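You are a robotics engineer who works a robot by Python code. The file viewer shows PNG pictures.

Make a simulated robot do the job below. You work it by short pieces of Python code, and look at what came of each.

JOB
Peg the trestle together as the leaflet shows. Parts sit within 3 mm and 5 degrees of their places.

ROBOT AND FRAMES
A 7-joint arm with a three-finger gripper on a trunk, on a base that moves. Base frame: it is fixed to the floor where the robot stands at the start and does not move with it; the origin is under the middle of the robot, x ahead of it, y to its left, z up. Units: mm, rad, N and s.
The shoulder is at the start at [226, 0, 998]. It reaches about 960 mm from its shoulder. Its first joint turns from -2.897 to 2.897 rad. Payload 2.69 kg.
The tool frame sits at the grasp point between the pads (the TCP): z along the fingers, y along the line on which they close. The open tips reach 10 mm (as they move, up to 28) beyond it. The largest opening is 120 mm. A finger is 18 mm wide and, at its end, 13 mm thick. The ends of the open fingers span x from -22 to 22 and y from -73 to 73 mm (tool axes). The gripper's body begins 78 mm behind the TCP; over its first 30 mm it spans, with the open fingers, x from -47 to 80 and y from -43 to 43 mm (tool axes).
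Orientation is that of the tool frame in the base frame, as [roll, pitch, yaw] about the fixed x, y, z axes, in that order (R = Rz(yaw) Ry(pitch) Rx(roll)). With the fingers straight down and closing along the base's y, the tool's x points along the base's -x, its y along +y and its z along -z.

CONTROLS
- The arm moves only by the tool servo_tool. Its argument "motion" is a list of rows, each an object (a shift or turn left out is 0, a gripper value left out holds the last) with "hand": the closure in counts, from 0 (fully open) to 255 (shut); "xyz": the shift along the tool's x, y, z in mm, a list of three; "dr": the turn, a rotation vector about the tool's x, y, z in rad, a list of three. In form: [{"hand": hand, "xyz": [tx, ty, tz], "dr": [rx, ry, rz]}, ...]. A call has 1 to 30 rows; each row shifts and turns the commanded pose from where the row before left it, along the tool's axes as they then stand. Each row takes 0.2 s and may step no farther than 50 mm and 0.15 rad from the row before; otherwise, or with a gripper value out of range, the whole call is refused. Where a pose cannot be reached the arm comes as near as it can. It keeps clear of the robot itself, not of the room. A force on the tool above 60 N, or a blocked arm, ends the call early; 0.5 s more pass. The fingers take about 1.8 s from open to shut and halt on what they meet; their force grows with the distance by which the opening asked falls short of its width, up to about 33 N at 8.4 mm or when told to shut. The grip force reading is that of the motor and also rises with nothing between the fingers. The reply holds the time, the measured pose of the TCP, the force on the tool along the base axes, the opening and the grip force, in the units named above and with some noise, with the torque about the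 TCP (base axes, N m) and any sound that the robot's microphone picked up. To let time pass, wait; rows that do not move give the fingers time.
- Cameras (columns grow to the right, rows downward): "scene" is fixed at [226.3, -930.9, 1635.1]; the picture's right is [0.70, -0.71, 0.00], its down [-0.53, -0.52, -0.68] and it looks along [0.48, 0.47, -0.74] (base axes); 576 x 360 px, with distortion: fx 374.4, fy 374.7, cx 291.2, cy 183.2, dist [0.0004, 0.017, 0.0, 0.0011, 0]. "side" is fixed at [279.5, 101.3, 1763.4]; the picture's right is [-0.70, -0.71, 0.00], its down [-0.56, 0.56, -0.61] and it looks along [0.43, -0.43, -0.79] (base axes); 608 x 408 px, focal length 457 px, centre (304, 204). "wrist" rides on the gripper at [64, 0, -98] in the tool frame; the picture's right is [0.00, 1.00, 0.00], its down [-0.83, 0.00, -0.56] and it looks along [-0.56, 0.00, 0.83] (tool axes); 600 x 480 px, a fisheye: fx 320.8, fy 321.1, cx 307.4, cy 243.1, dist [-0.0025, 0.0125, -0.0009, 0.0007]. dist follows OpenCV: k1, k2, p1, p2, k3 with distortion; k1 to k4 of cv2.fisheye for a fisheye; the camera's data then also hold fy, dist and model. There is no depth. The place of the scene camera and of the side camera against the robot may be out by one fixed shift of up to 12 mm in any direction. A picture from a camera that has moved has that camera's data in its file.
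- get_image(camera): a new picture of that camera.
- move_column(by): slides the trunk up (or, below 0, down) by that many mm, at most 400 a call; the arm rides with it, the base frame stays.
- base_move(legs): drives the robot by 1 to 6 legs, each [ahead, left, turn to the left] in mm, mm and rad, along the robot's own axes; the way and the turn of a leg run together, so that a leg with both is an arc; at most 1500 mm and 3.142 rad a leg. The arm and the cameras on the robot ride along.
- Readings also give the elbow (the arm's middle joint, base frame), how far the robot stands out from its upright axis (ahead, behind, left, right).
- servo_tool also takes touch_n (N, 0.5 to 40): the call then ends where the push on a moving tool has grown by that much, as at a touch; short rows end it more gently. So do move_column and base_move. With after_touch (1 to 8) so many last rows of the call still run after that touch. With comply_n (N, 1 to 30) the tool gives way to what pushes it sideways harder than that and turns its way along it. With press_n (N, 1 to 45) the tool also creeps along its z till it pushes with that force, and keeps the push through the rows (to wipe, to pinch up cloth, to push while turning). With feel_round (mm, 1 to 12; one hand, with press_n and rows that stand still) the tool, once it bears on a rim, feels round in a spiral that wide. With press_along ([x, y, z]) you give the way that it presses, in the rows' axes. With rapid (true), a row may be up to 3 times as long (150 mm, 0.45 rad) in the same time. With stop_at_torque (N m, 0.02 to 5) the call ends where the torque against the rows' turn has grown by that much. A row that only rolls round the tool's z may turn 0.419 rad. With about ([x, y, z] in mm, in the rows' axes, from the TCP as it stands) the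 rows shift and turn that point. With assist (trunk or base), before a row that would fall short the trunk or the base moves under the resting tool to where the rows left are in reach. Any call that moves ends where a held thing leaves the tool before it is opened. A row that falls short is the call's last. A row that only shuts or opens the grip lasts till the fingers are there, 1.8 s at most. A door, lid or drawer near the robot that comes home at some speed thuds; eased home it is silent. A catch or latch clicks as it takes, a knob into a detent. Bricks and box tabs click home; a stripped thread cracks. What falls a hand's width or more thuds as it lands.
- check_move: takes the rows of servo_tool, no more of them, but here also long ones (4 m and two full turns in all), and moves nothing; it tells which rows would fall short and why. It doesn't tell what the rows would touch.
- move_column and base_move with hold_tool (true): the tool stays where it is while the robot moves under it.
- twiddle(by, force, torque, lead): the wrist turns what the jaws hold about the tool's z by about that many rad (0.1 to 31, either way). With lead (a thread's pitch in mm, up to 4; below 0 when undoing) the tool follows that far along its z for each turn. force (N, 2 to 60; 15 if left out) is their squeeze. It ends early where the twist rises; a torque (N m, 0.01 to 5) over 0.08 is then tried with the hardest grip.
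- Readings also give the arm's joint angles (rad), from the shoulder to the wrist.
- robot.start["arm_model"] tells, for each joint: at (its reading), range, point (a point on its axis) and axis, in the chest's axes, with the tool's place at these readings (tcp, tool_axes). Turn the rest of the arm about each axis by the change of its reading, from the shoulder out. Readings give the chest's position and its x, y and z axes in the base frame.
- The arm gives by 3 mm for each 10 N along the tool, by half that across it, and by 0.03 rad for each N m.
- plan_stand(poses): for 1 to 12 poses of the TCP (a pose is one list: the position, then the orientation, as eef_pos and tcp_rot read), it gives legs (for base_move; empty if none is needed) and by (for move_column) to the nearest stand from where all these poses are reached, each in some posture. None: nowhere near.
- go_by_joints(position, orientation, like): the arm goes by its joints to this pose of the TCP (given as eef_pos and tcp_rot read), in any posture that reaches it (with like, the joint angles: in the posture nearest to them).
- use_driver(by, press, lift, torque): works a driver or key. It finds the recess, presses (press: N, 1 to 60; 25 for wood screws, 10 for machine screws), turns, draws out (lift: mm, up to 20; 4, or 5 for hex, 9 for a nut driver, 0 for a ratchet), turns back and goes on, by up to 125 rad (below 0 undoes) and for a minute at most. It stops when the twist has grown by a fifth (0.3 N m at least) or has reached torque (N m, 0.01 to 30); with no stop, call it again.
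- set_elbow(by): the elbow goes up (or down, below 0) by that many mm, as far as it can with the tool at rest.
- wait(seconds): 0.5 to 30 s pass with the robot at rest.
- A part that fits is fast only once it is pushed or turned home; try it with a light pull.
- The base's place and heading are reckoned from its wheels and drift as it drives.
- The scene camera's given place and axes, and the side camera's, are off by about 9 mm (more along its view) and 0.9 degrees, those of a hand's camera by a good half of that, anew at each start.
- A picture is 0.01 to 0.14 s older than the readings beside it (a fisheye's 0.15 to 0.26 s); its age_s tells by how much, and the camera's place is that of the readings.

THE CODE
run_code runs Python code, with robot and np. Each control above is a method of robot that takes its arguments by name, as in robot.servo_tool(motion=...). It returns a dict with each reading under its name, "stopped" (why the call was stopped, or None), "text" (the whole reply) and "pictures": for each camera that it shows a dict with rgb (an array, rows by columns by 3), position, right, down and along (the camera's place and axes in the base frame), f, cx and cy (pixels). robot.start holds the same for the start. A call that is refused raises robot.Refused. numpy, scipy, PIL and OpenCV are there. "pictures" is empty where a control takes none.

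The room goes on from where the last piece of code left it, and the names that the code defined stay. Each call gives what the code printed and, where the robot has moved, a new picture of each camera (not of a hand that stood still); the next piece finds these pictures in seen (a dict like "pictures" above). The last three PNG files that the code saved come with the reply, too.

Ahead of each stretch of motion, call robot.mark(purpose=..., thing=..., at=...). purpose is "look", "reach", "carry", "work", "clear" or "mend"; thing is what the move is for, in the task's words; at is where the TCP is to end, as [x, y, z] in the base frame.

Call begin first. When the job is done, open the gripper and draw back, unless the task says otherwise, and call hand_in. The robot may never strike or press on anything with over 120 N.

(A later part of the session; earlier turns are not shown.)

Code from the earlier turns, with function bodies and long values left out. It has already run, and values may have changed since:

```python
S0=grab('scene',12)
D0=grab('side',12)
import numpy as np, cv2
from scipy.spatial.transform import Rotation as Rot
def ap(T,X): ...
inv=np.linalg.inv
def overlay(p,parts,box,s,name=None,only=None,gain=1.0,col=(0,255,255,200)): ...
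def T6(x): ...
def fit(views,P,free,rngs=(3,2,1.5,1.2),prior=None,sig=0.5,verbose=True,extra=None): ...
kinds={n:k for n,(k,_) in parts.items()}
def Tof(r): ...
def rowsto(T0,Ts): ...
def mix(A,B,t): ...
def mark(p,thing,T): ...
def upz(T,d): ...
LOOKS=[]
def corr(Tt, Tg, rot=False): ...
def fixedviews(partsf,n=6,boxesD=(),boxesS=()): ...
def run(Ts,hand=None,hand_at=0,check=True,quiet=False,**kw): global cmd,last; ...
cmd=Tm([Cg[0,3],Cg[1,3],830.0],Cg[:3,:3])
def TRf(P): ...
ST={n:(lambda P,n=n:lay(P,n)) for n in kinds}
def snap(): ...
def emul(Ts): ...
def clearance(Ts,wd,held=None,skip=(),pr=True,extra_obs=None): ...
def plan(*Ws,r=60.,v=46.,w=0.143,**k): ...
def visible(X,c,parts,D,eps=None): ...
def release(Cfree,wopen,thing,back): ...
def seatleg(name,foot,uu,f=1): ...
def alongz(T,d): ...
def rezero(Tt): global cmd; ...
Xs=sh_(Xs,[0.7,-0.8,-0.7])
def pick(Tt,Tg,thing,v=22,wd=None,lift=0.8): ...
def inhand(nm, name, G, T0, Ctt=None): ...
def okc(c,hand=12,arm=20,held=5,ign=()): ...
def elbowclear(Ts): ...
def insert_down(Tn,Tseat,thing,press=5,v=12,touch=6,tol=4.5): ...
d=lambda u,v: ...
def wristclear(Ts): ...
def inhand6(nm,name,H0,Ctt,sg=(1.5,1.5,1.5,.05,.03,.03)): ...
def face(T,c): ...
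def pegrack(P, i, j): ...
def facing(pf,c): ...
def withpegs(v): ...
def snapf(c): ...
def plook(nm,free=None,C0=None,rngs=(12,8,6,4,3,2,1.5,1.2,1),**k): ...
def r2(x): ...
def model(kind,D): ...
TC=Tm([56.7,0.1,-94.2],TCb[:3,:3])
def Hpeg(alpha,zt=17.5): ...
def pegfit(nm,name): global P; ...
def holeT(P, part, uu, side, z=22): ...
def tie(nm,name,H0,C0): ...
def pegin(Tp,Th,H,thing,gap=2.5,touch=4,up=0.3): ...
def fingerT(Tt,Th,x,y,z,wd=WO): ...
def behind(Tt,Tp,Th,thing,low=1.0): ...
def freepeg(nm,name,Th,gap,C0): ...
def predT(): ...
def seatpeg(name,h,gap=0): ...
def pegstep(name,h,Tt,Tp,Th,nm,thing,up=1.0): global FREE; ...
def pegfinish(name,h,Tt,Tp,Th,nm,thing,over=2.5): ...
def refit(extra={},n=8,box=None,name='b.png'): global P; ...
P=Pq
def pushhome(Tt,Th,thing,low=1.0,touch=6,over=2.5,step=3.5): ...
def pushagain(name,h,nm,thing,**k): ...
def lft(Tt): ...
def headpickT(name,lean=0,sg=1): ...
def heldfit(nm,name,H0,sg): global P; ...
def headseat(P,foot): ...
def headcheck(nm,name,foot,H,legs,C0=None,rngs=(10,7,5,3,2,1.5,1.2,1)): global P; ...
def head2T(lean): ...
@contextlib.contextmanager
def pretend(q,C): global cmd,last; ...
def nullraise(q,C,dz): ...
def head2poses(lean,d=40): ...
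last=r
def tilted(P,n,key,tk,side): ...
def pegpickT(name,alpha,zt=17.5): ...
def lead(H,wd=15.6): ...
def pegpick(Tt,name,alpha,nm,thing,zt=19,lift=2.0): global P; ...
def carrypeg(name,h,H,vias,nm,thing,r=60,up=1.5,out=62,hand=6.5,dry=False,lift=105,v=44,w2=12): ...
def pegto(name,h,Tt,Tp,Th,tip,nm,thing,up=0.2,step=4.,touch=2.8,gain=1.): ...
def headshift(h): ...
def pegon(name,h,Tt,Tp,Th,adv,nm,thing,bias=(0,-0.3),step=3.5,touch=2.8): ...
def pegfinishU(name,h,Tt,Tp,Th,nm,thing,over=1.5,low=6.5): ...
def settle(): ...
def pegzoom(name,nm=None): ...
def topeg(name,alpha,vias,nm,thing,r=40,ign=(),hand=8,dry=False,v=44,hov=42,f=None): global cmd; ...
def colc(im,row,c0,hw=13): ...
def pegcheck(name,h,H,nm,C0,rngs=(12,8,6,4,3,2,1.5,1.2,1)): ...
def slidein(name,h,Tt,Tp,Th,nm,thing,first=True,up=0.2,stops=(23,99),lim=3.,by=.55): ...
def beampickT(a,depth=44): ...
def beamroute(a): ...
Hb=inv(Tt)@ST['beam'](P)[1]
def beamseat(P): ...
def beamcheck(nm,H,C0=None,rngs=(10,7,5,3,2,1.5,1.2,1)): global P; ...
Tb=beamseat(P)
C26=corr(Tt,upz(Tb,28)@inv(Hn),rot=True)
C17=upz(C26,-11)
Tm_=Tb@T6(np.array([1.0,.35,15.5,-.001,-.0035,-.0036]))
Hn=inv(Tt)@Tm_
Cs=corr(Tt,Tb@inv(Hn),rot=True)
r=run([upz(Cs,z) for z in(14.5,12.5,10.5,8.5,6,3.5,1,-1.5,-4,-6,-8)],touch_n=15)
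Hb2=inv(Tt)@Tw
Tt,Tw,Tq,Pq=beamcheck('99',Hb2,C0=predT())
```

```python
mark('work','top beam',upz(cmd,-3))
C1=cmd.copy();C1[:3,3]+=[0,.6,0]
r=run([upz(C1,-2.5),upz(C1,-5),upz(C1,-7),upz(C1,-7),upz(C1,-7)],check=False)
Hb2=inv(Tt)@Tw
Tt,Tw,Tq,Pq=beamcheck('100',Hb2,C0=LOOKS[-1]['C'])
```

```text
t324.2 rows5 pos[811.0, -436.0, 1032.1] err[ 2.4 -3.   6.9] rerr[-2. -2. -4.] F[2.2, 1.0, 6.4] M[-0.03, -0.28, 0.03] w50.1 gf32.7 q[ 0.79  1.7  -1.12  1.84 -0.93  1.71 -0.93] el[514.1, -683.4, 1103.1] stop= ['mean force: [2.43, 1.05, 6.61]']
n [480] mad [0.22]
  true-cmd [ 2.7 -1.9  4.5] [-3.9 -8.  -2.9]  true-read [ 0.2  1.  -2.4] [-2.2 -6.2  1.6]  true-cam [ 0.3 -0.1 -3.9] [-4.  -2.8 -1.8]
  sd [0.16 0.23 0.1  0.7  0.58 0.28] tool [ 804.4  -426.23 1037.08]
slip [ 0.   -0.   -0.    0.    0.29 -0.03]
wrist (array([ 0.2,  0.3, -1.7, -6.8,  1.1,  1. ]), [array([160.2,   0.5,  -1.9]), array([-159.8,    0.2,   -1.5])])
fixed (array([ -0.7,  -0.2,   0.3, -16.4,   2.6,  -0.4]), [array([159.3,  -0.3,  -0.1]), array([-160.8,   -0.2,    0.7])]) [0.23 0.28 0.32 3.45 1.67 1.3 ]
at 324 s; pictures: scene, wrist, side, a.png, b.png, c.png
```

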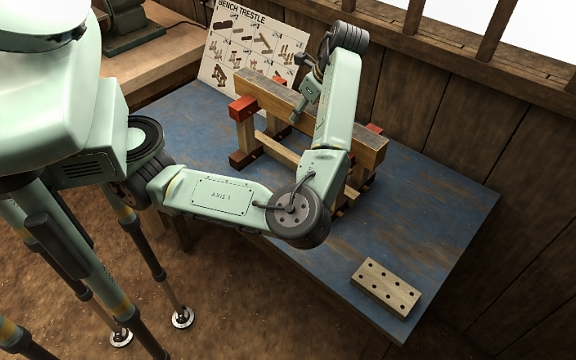

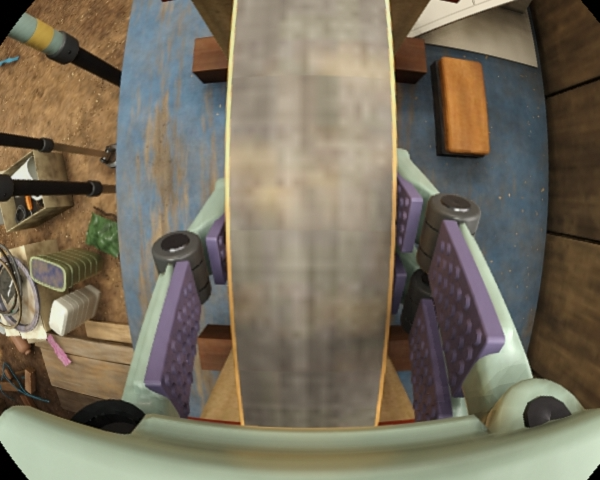

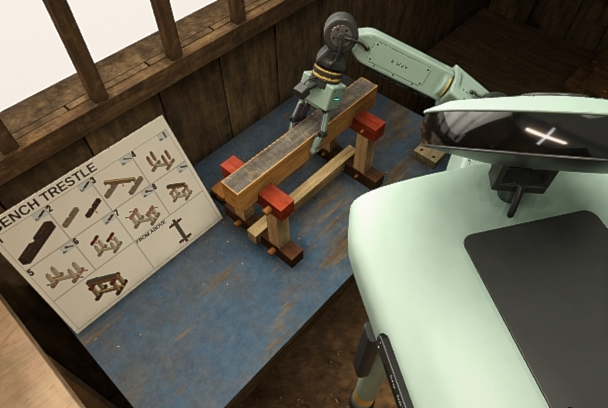

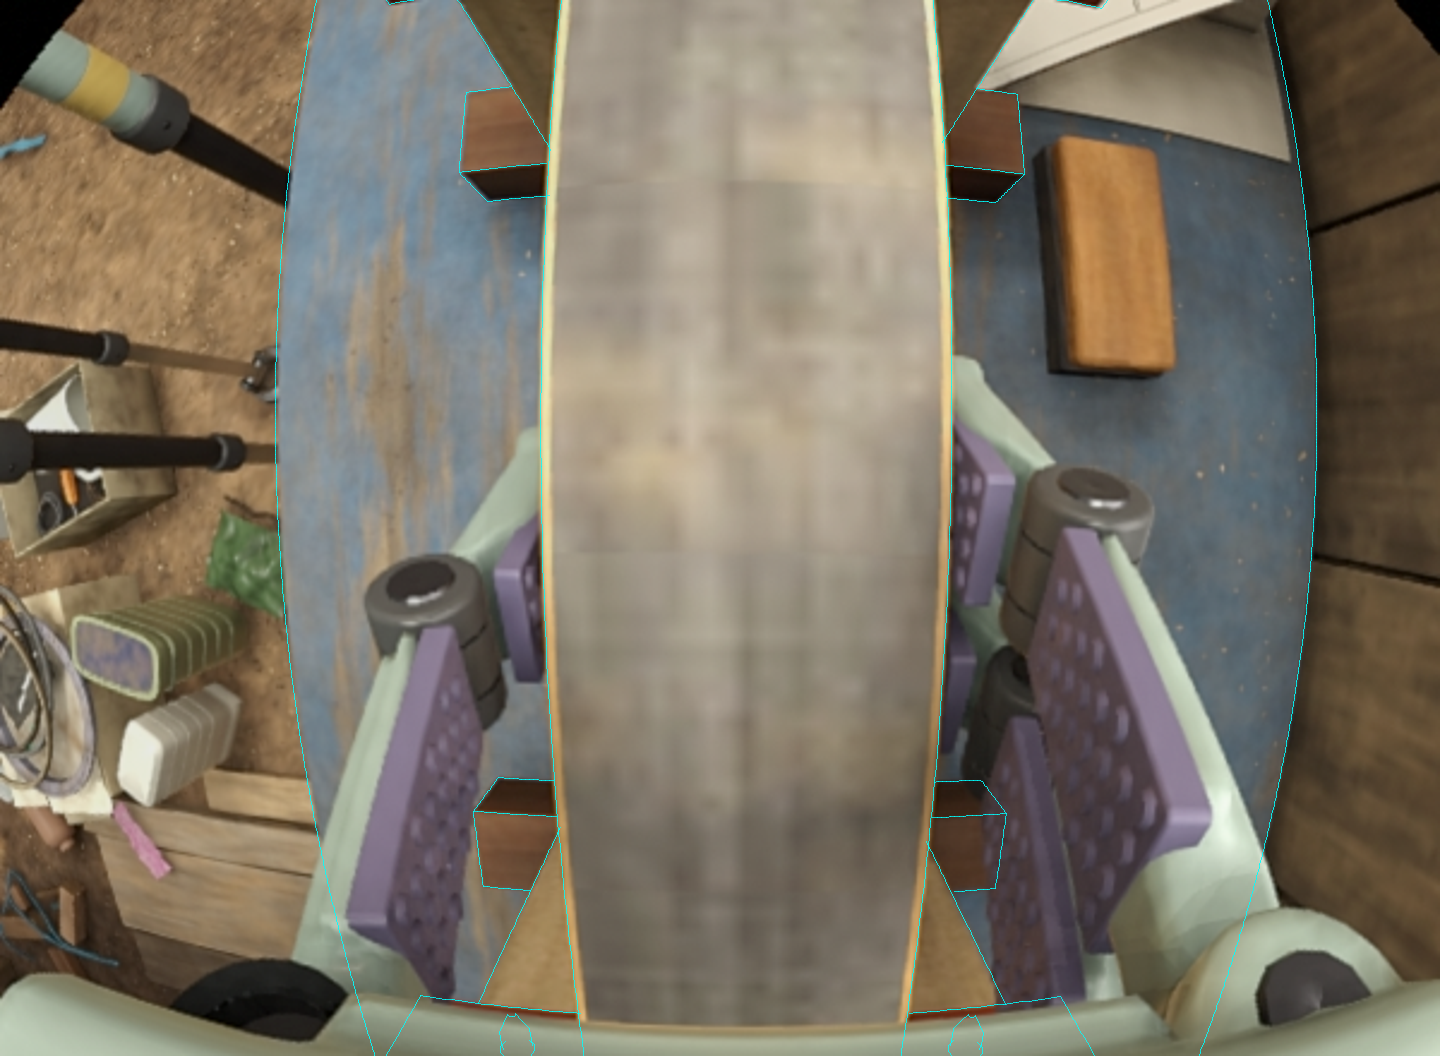

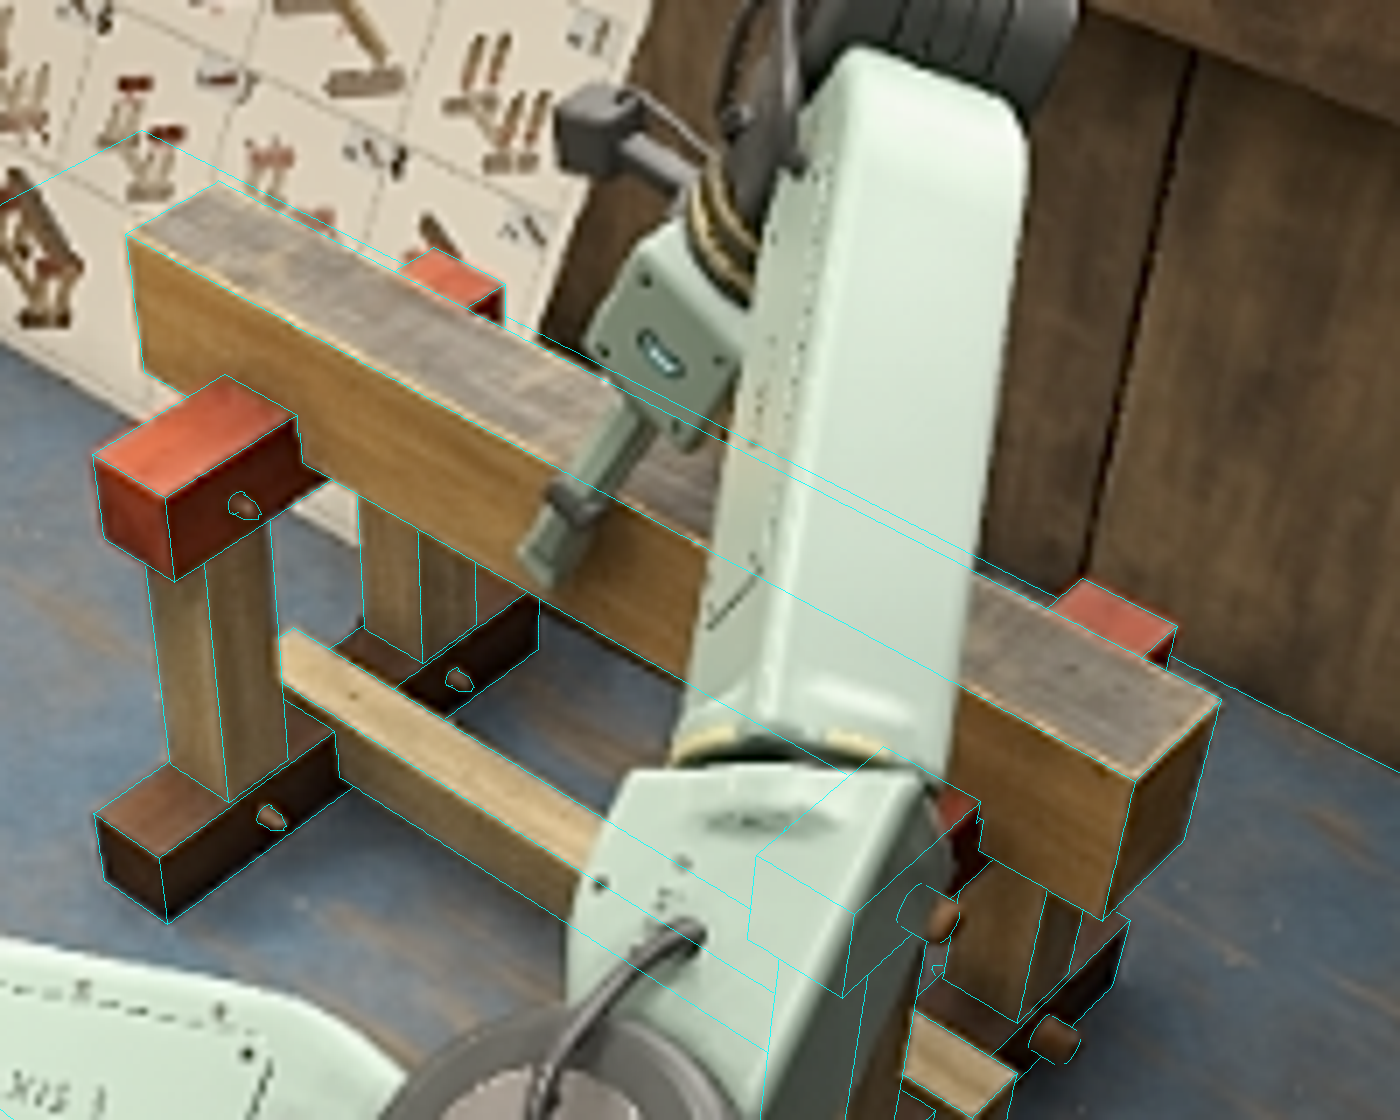

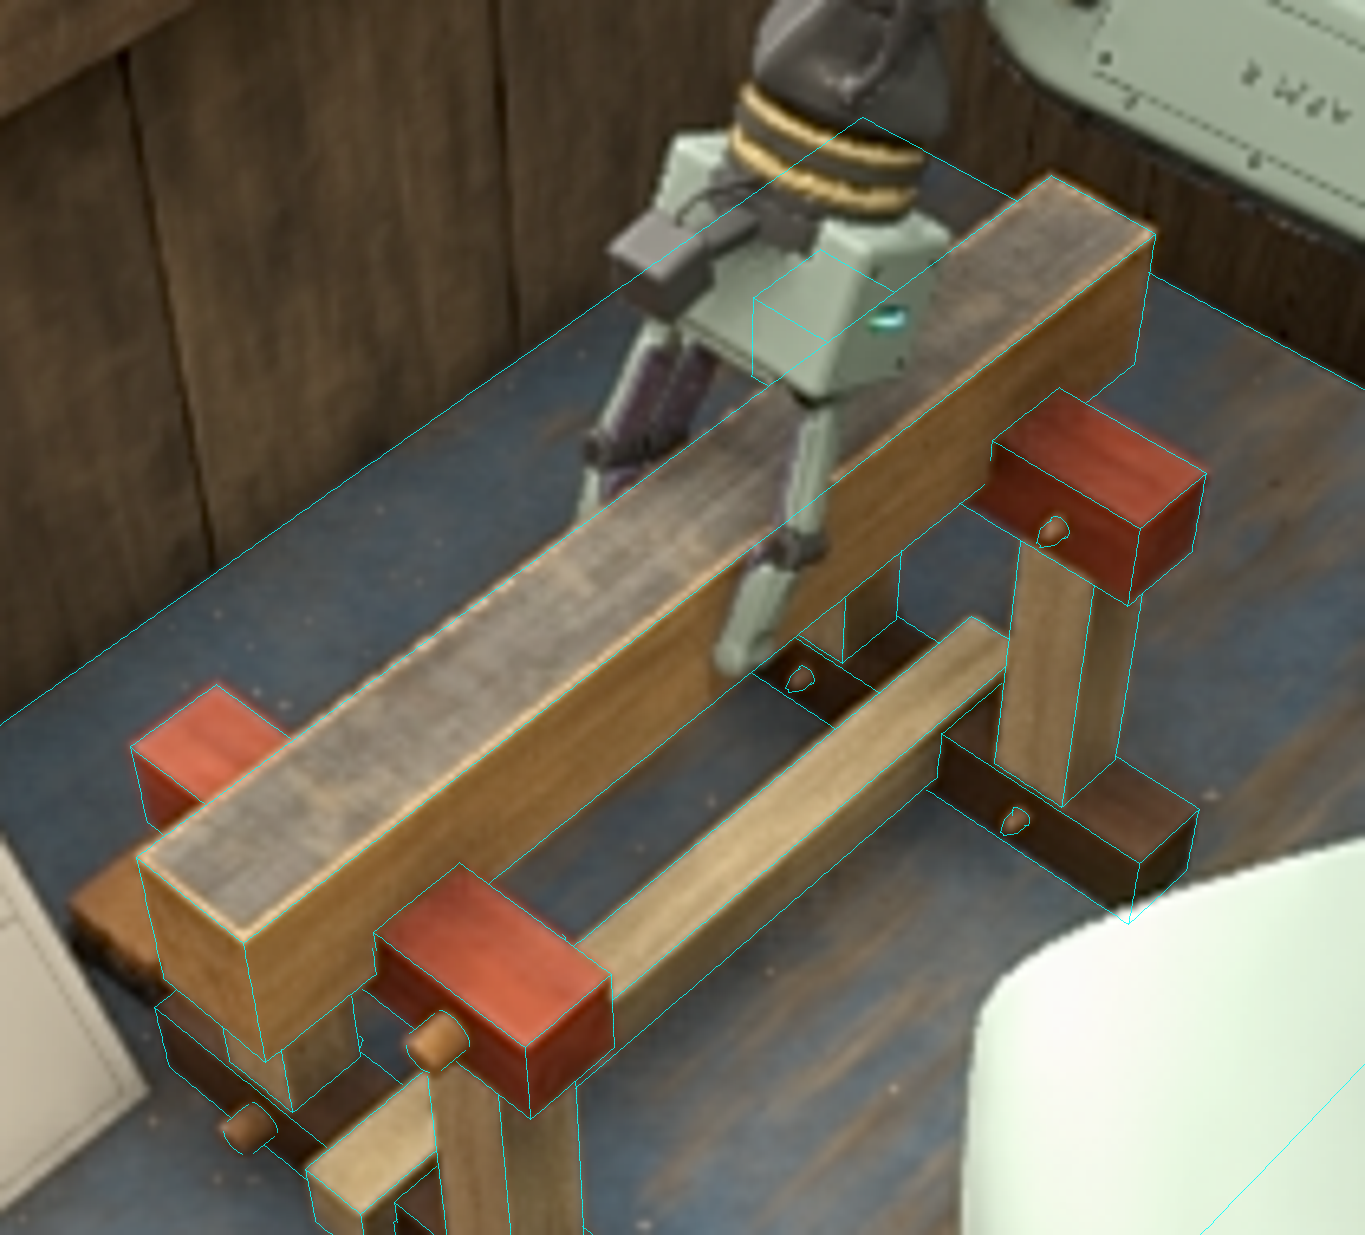

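```python
Cf=upz(cmd,2.8);Cf[:3,3]+=[.5,.2,0]
Cup=upz(Cf,95);Cend=upz(Cf,130);Cend[:3,3]+=[-150,0,0]
Ts=plan(Cup,Cend,r=30,v=40)
res=clearance(Ts,80,skip=('pegs',))
print(robot.check_move(motion=rowsto(cmd,Ts))['text'])
r=release(Cf,78,'top beam',Cend)
if r['grip_width']>70:
    r=run(plan(Cup,Cend,r=30,v=40))
```

```text
rows 9 {'hand-beam': (11.6, 0)} lim [1.7  0.24 1.45 0.6  1.94 0.21 2.08] qend [ 1.16  1.93 -0.82  1.96 -0.49  1.79 -0.91]
every row is in reach
t327.0 rowsNone pos[811.6, -434.6, 1034.7] err[ 2.5 -1.8  6.7] rerr[-1.  2. -4.] F[-0.3, -0.2, -0.1] M[-0.02, 0.02, 0.05] w77.7 gf0.0 q[ 0.78  1.71 -1.12  1.83 -0.93  1.71 -0.92] el[520.0, -684.2, 1104.2] stop= ['mean force: [-0.06, -0.16, -1.21]']
t329.8 rows9 pos[662.7, -434.0, 1160.1] err[ 3.6 -1.2  2.1] rerr[-1.  2. -4.] F[0.2, 0.4, -0.4] M[0.0, -0.02, -0.03] w77.7 gf0.1 q[ 1.03  1.82 -0.74  1.95 -0.57  1.88 -0.76] el[426.4, -685.9, 1150.6] stop= []
at 330 s; pictures: scene, wrist, side
```

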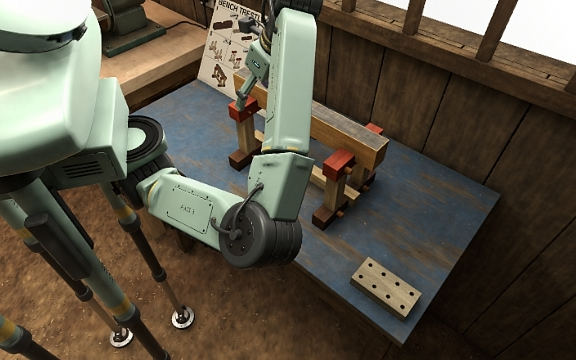

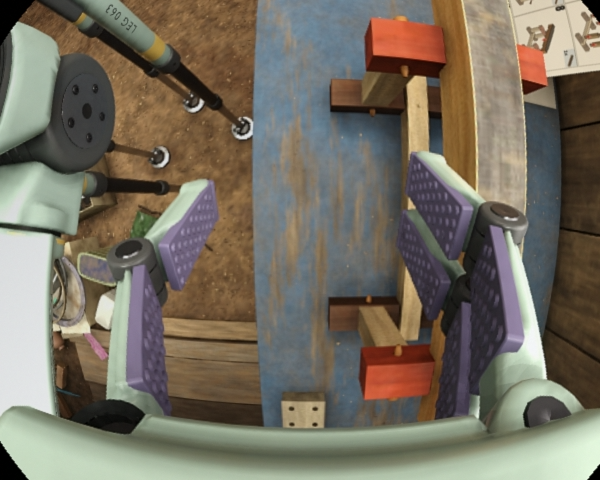

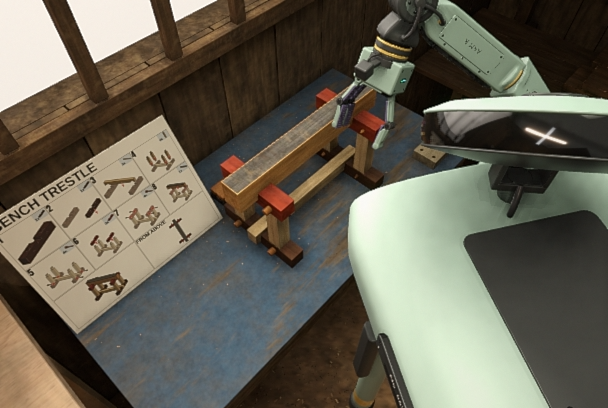

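```python
P['bfin']=np.zeros(6)
ST['beam']=lambda P:('beam',beamseat(P)@T6(P['bfin']))
print(list(ST.keys()))
Tt=plook('101',C0=Xs@Tof(last)@TC,free={'bfin':[1,2,2,.02,.01,.01]})
print('wrist bfin',P['bfin']*[1,1,1,1e3,1e3,1e3])
pf=snap();fS,fD=fixedviews(pf,n=10);fS['parts']=facing(pf,S0['position']);fD['parts']=facing(pf,D0['position'])
vW=LOOKS[-1]['view']
Pq=fit([fS,fD,vW],P,{'bfin':[3,3,3,.02,.02,.02],'v101':[6,6,6,.02,.02,.02],'footR1':[2,2,1],'footL1':[2,2,1],'str2':[2,2,1]},rngs=(2,1.5,1,1),verbose=False)
print('all bfin',Pq['bfin']*[1,1,1,1e3,1e3,1e3],Pq['footR1'],Pq['footL1'],Pq['str2'])
P=Pq
for n in ST:
    k,T=ST[n](P);print(n,k,T[:3,3].round(1))
overlay(fS['cam'](P),fS['parts'](P),(215,50,415,240),6.5,'b.png',gain=1.3)
overlay(fD['cam'](P),fD['parts'](P),(200,70,410,275),6,'c.png',gain=1.3)
```

```text
['footL', 'footR', 'leg1', 'leg2', 'leg3', 'leg4', 'head1', 'head2', 'str', 'beam', 'table', 'rack', 'block', 'peg00', 'peg01', 'peg10', 'peg11', 'peg20', 'peg21', 'peg30', 'peg31']
n [1257] mad [0.23]
  true-cmd [ 3.7  0.3 -0. ] [-5.3  0.1 -4.2]  true-read [ 0.2  1.5 -2.1] [-4.4 -1.9 -0.6]  true-cam [ 1.2  0.3 -3. ] [-5.1 -0.2 -4.5]
  sd [0.16 0.22 0.09 0.5  0.43 0.3 ] tool [ 655.99 -425.98 1165.38]
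wrist bfin [-0.14 -0.52 -0.49 -4.45 -3.7   2.77]
all bfin [ 0.01 -0.27  0.29 -6.58 -0.54  0.42] [ 811.96 -584.69    1.96] [ 799.02 -265.04    2.32] [ 805.79 -424.72   92.18]
footL foot [ 799.  -265.   804.7]
footR foot [ 812.  -584.7  804.7]
leg1 leg [ 739.4 -267.4  909.6]
leg2 leg [ 859.  -262.7  909.6]
leg3 leg [ 871.9 -582.6  909.7]
leg4 leg [ 752.  -586.7  909.7]
head1 head [ 799.1 -265.4  974.9]
head2 head [ 811.6 -584.5  974.8]
str str [ 805.8 -424.7  816.7]
beam beam [ 805.6 -424.9  992.9]
table table [ 843.7 -352.1  804.7]
rack rack [ 663.  -816.4  804.7]
block block [ 962.  -303.   804.7]
peg00 peg [ 752.7 -606.7  826.1]
peg01 peg [ 752.3 -606.5  992.5]
peg10 peg [ 872.6 -602.6  826.4]
peg11 peg [ 872.2 -602.3  992.6]
peg20 peg [ 858.2 -242.6  826.4]
peg21 peg [ 858.2 -242.9  992.6]
peg30 peg [ 738.3 -247.5  826.4]
peg31 peg [ 738.3 -247.8  992.6]
at 330 s; pictures: a.png, b.png, c.png
```

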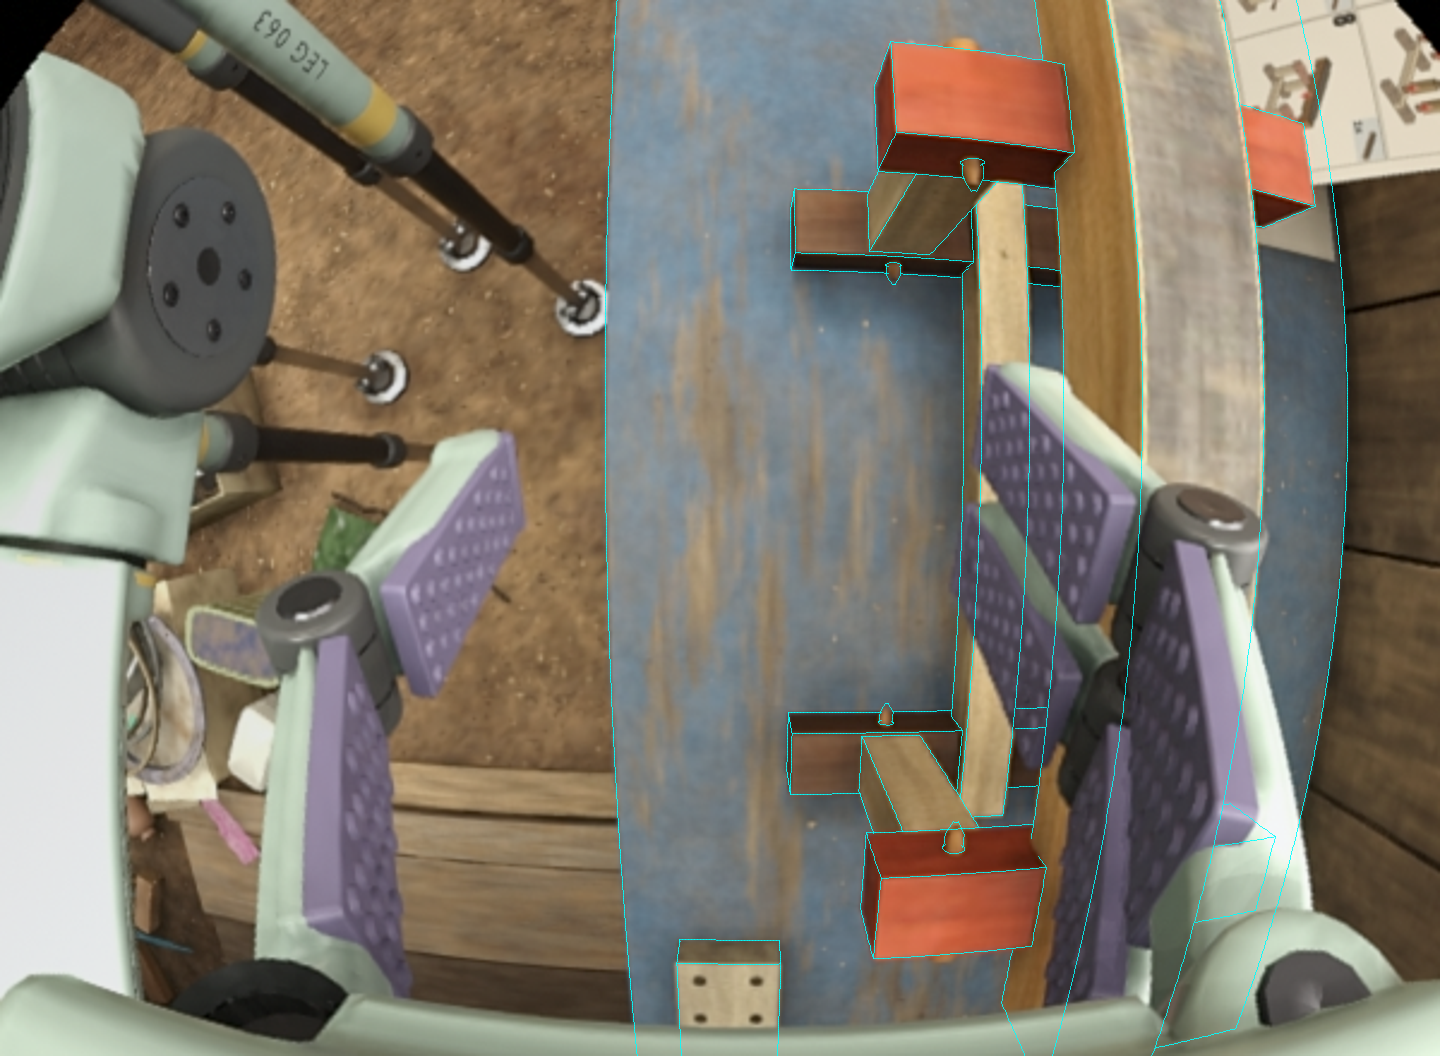

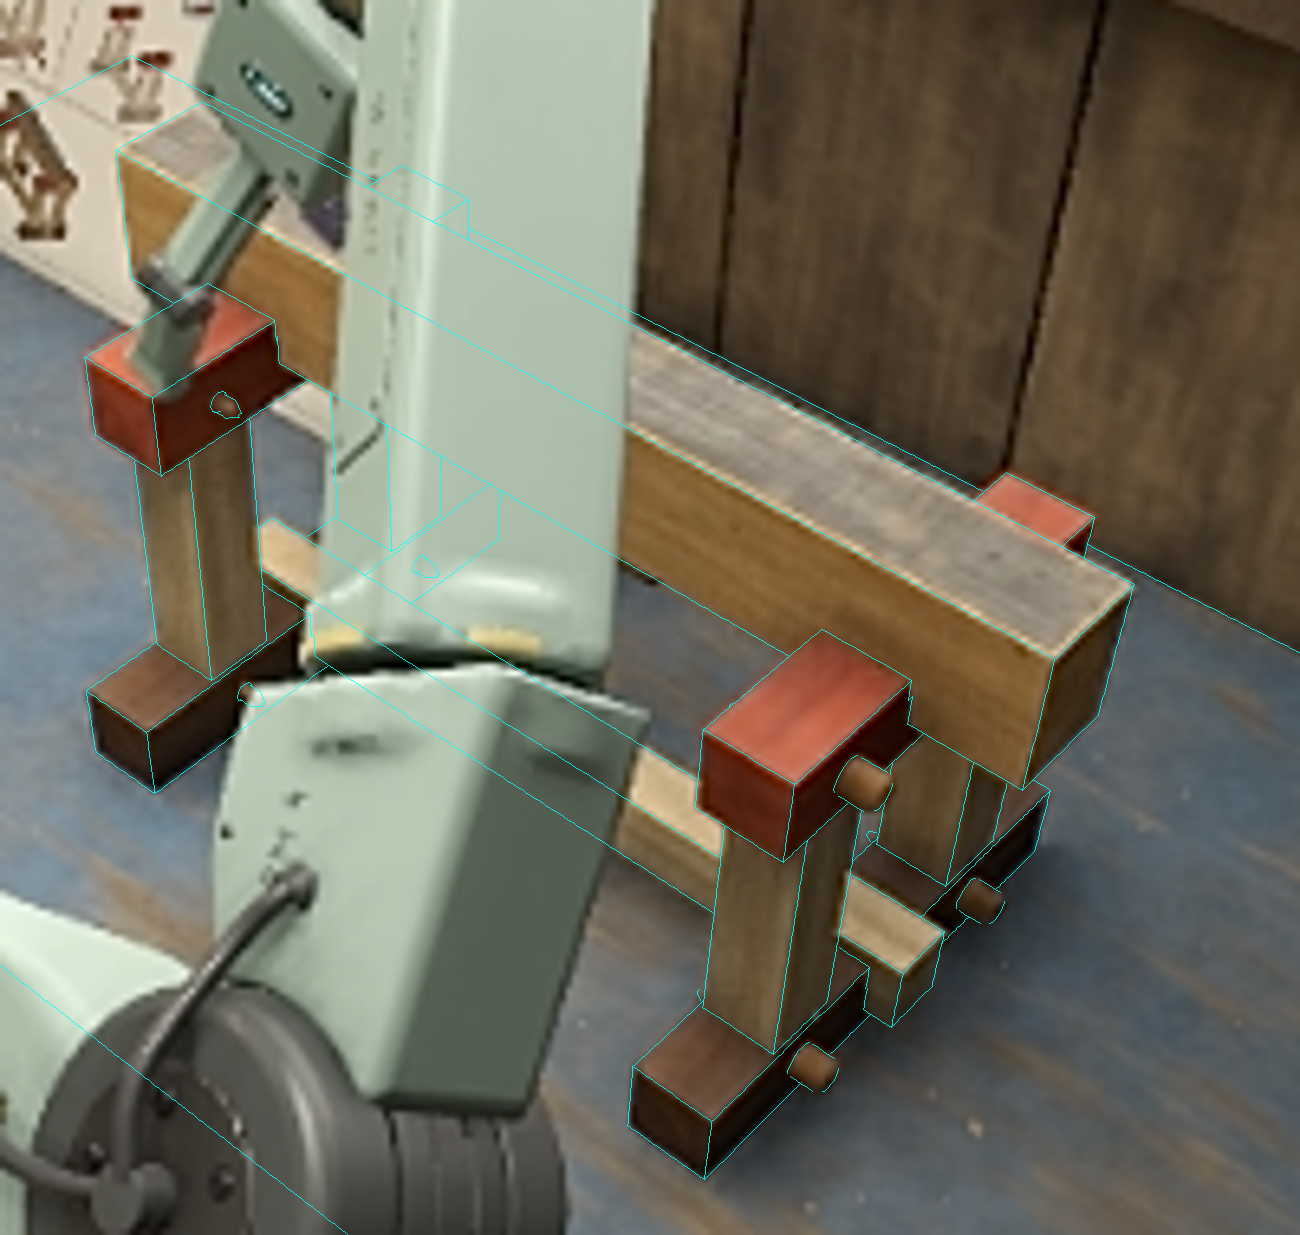

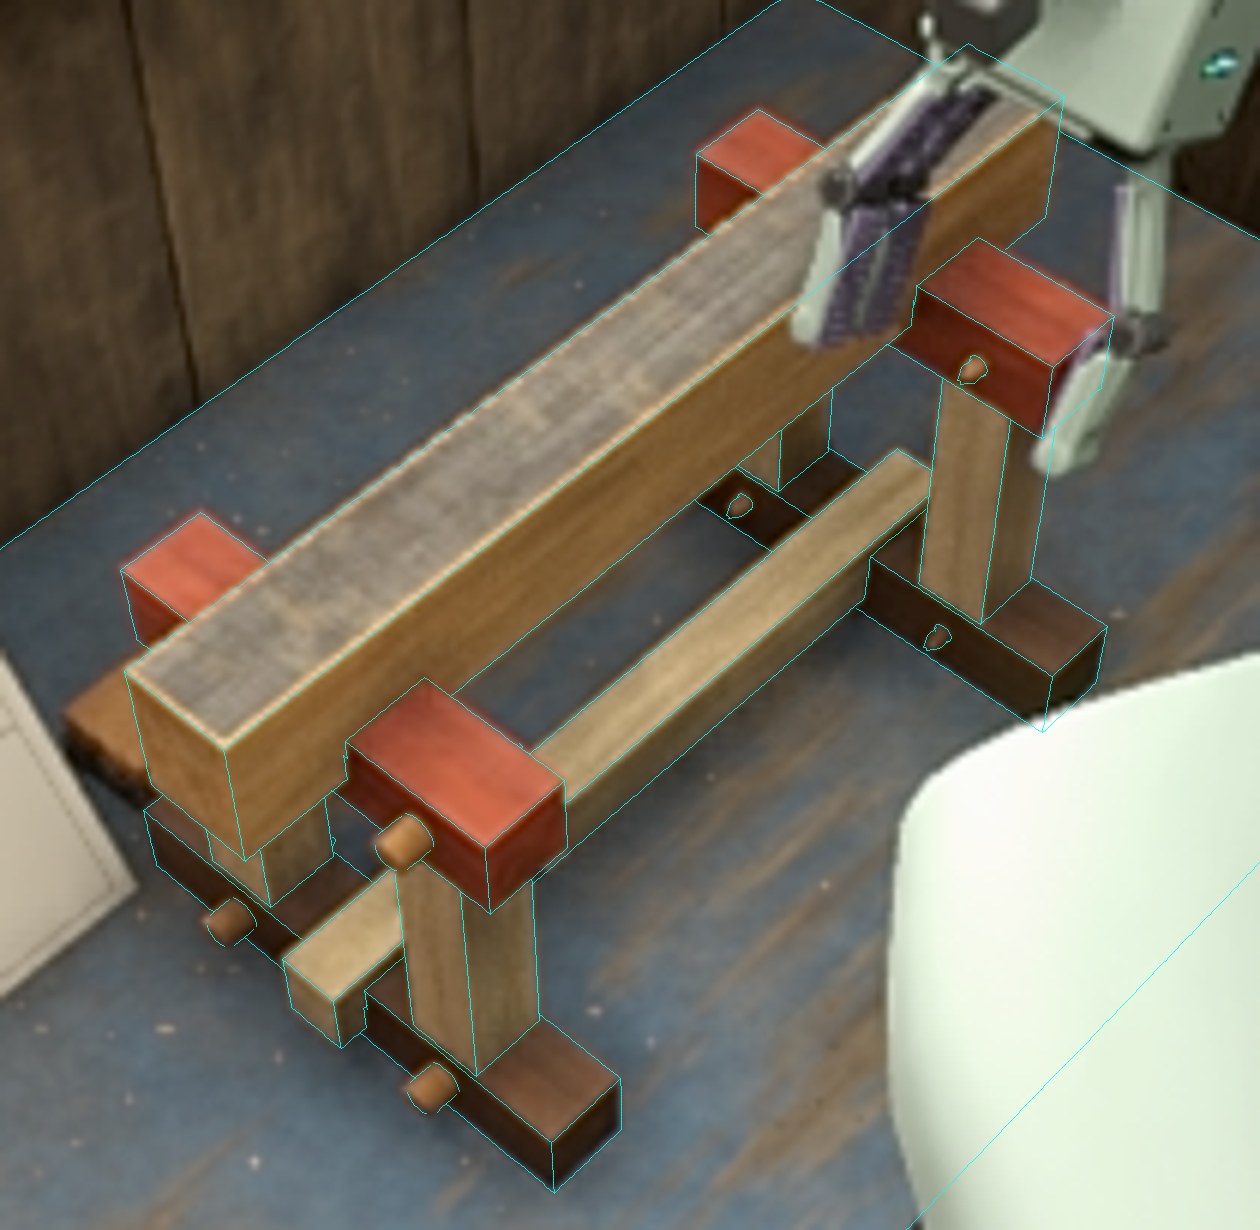

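```python
from PIL import Image
a=np.mean([robot.get_image(camera='side')['pictures']['side']['rgb'].astype(float) for _ in range(10)],0).astype(np.uint8)
Image.fromarray(a[105:340,0:310]).resize((1550,1175),Image.LANCZOS).save('a.png')
s0=robot.start['pictures'];b=robot.get_image(camera='scene')['pictures']['scene']['rgb']
Image.fromarray(np.vstack([s0['scene']['rgb'],b])).resize((1152,1440),Image.LANCZOS).save('b.png')
Image.fromarray(np.vstack([s0['side']['rgb'],a])).resize((1064,1428),Image.LANCZOS).save('c.png')
```

```text
at 330 s; pictures: a.png, b.png, c.png
```

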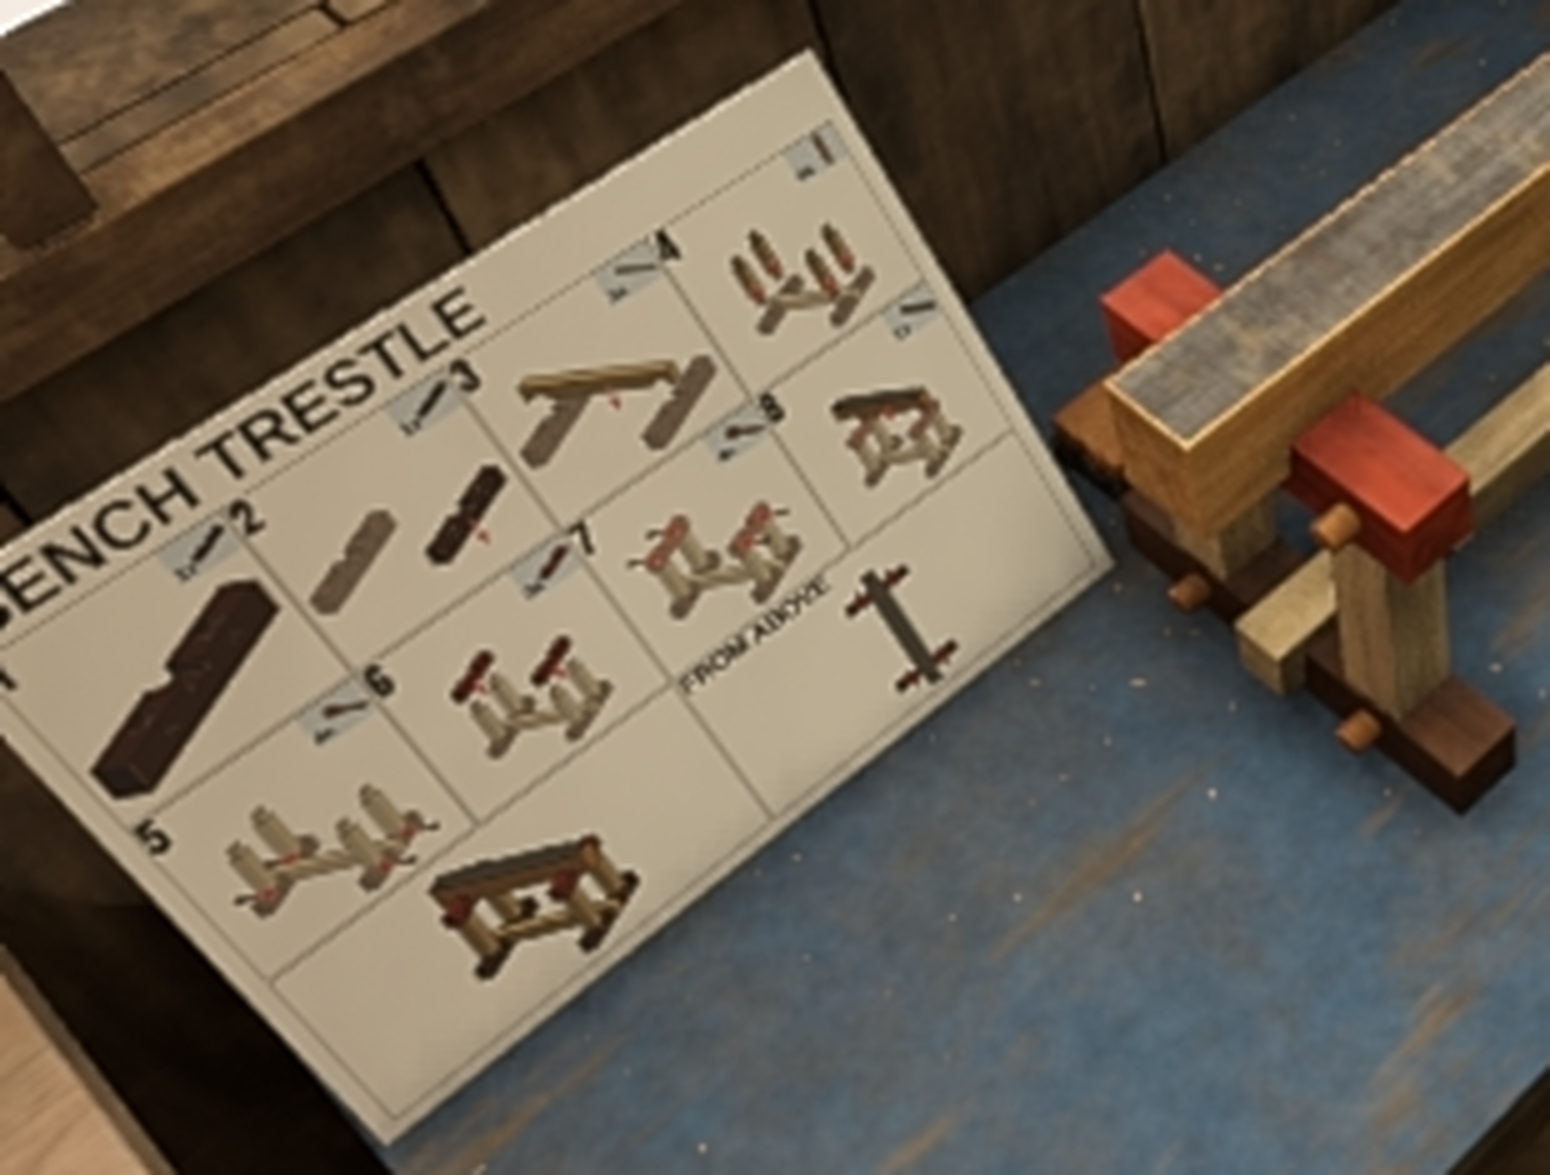

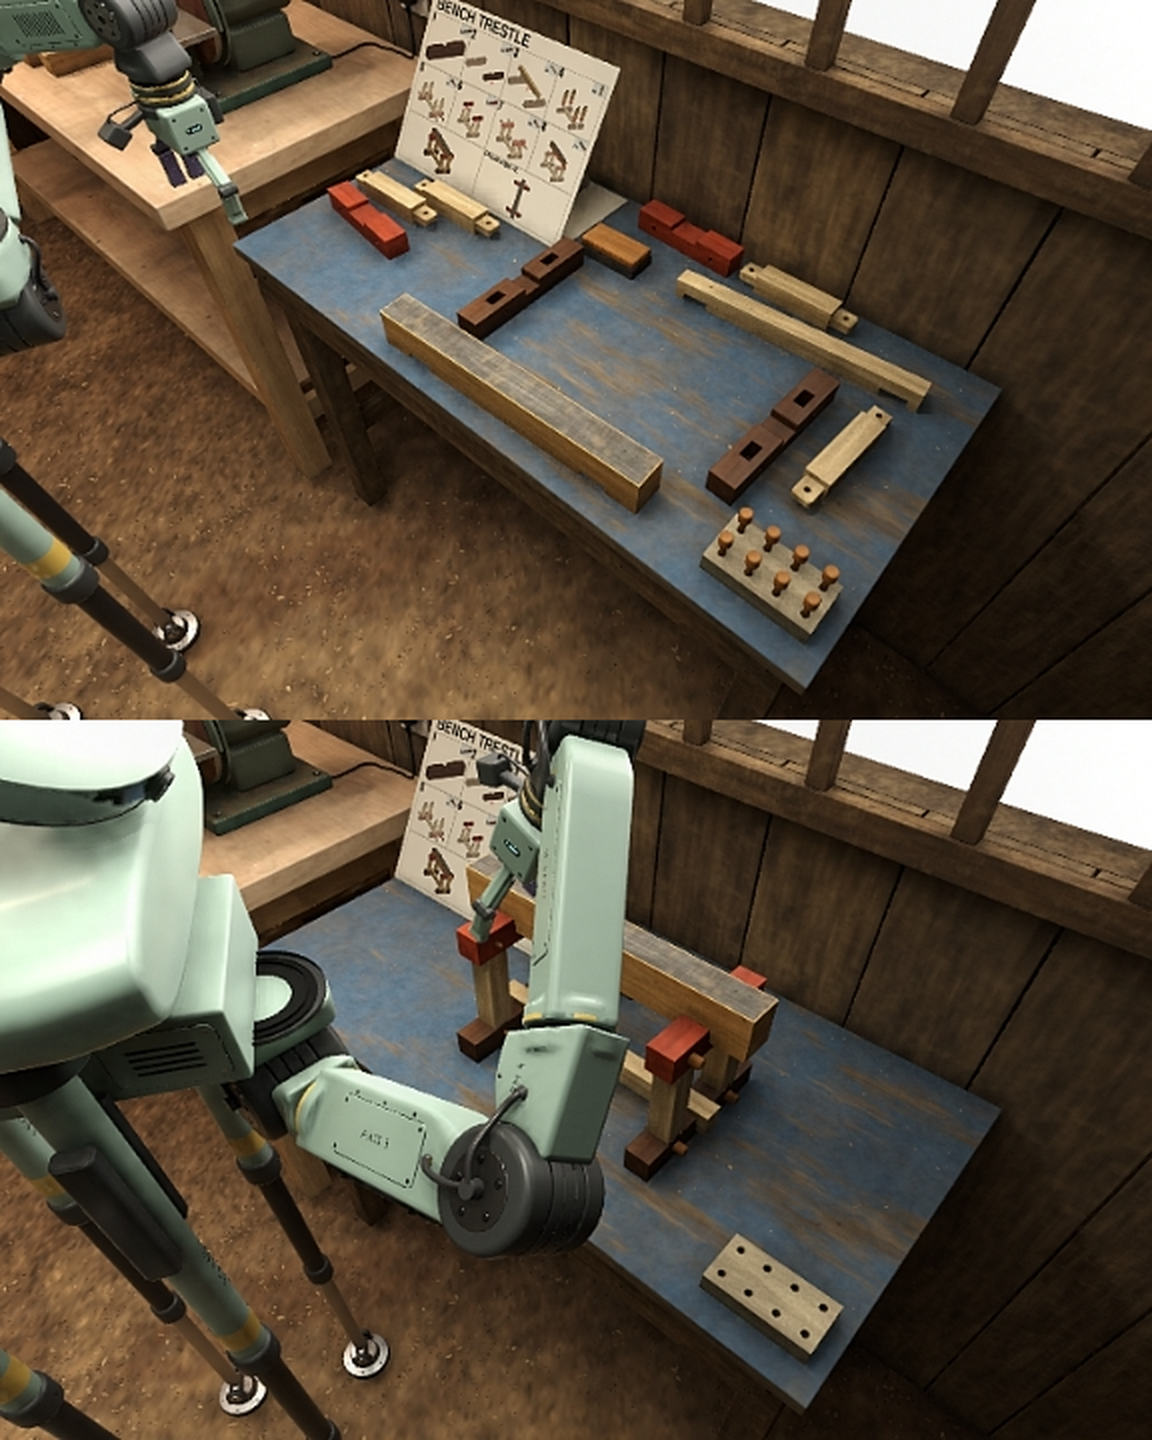

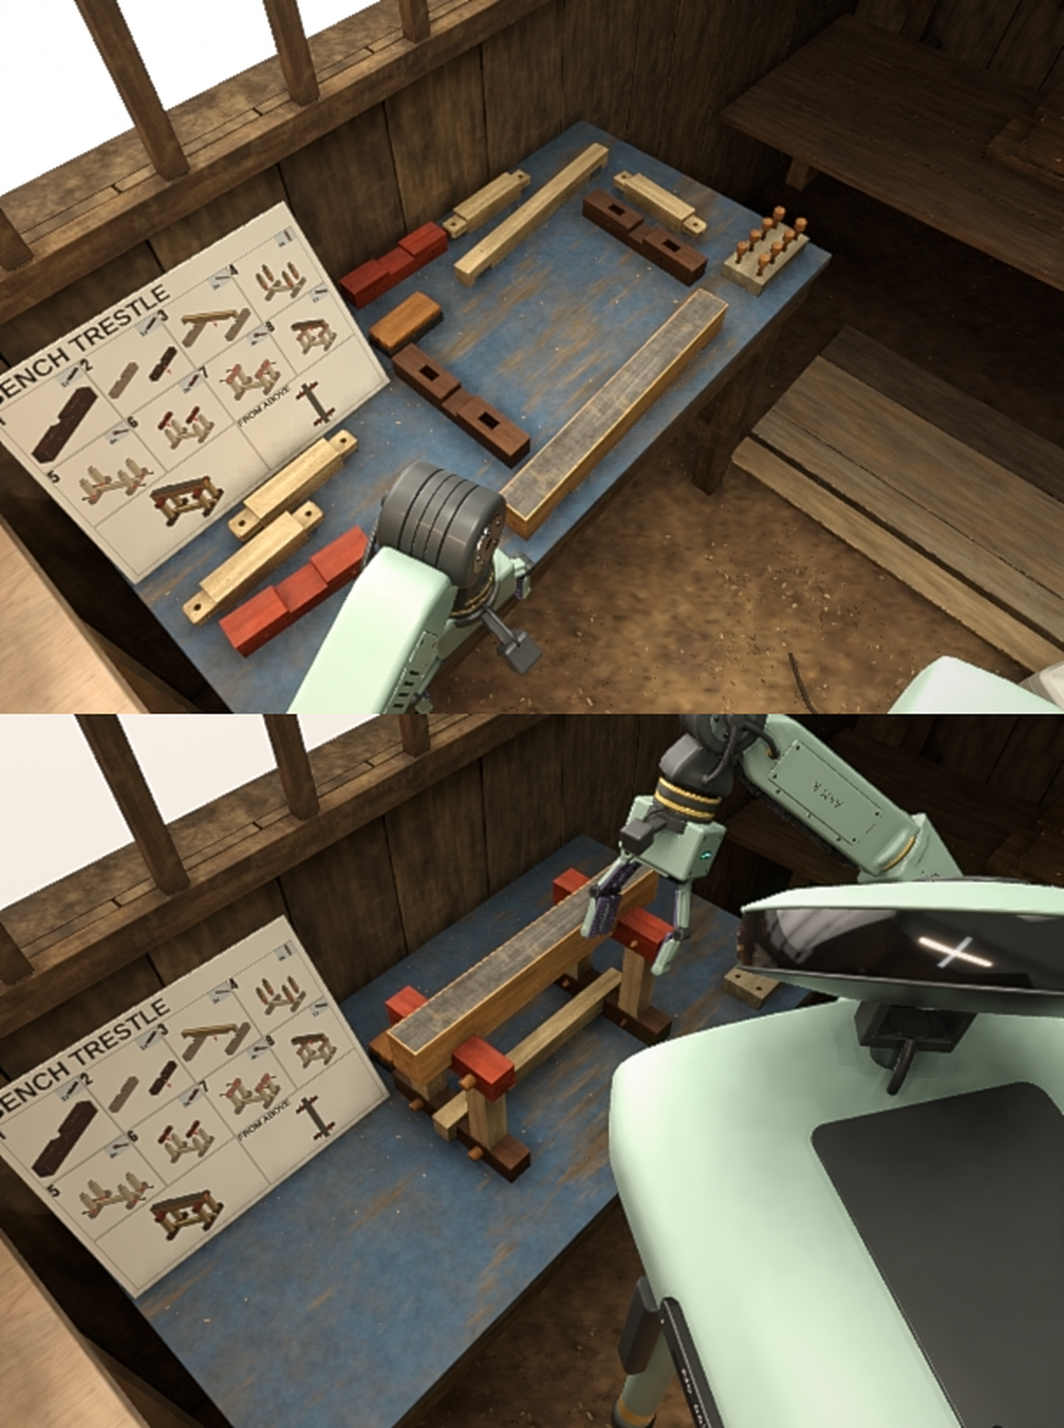

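Request:
hand_in()

```text
Handed in.
```

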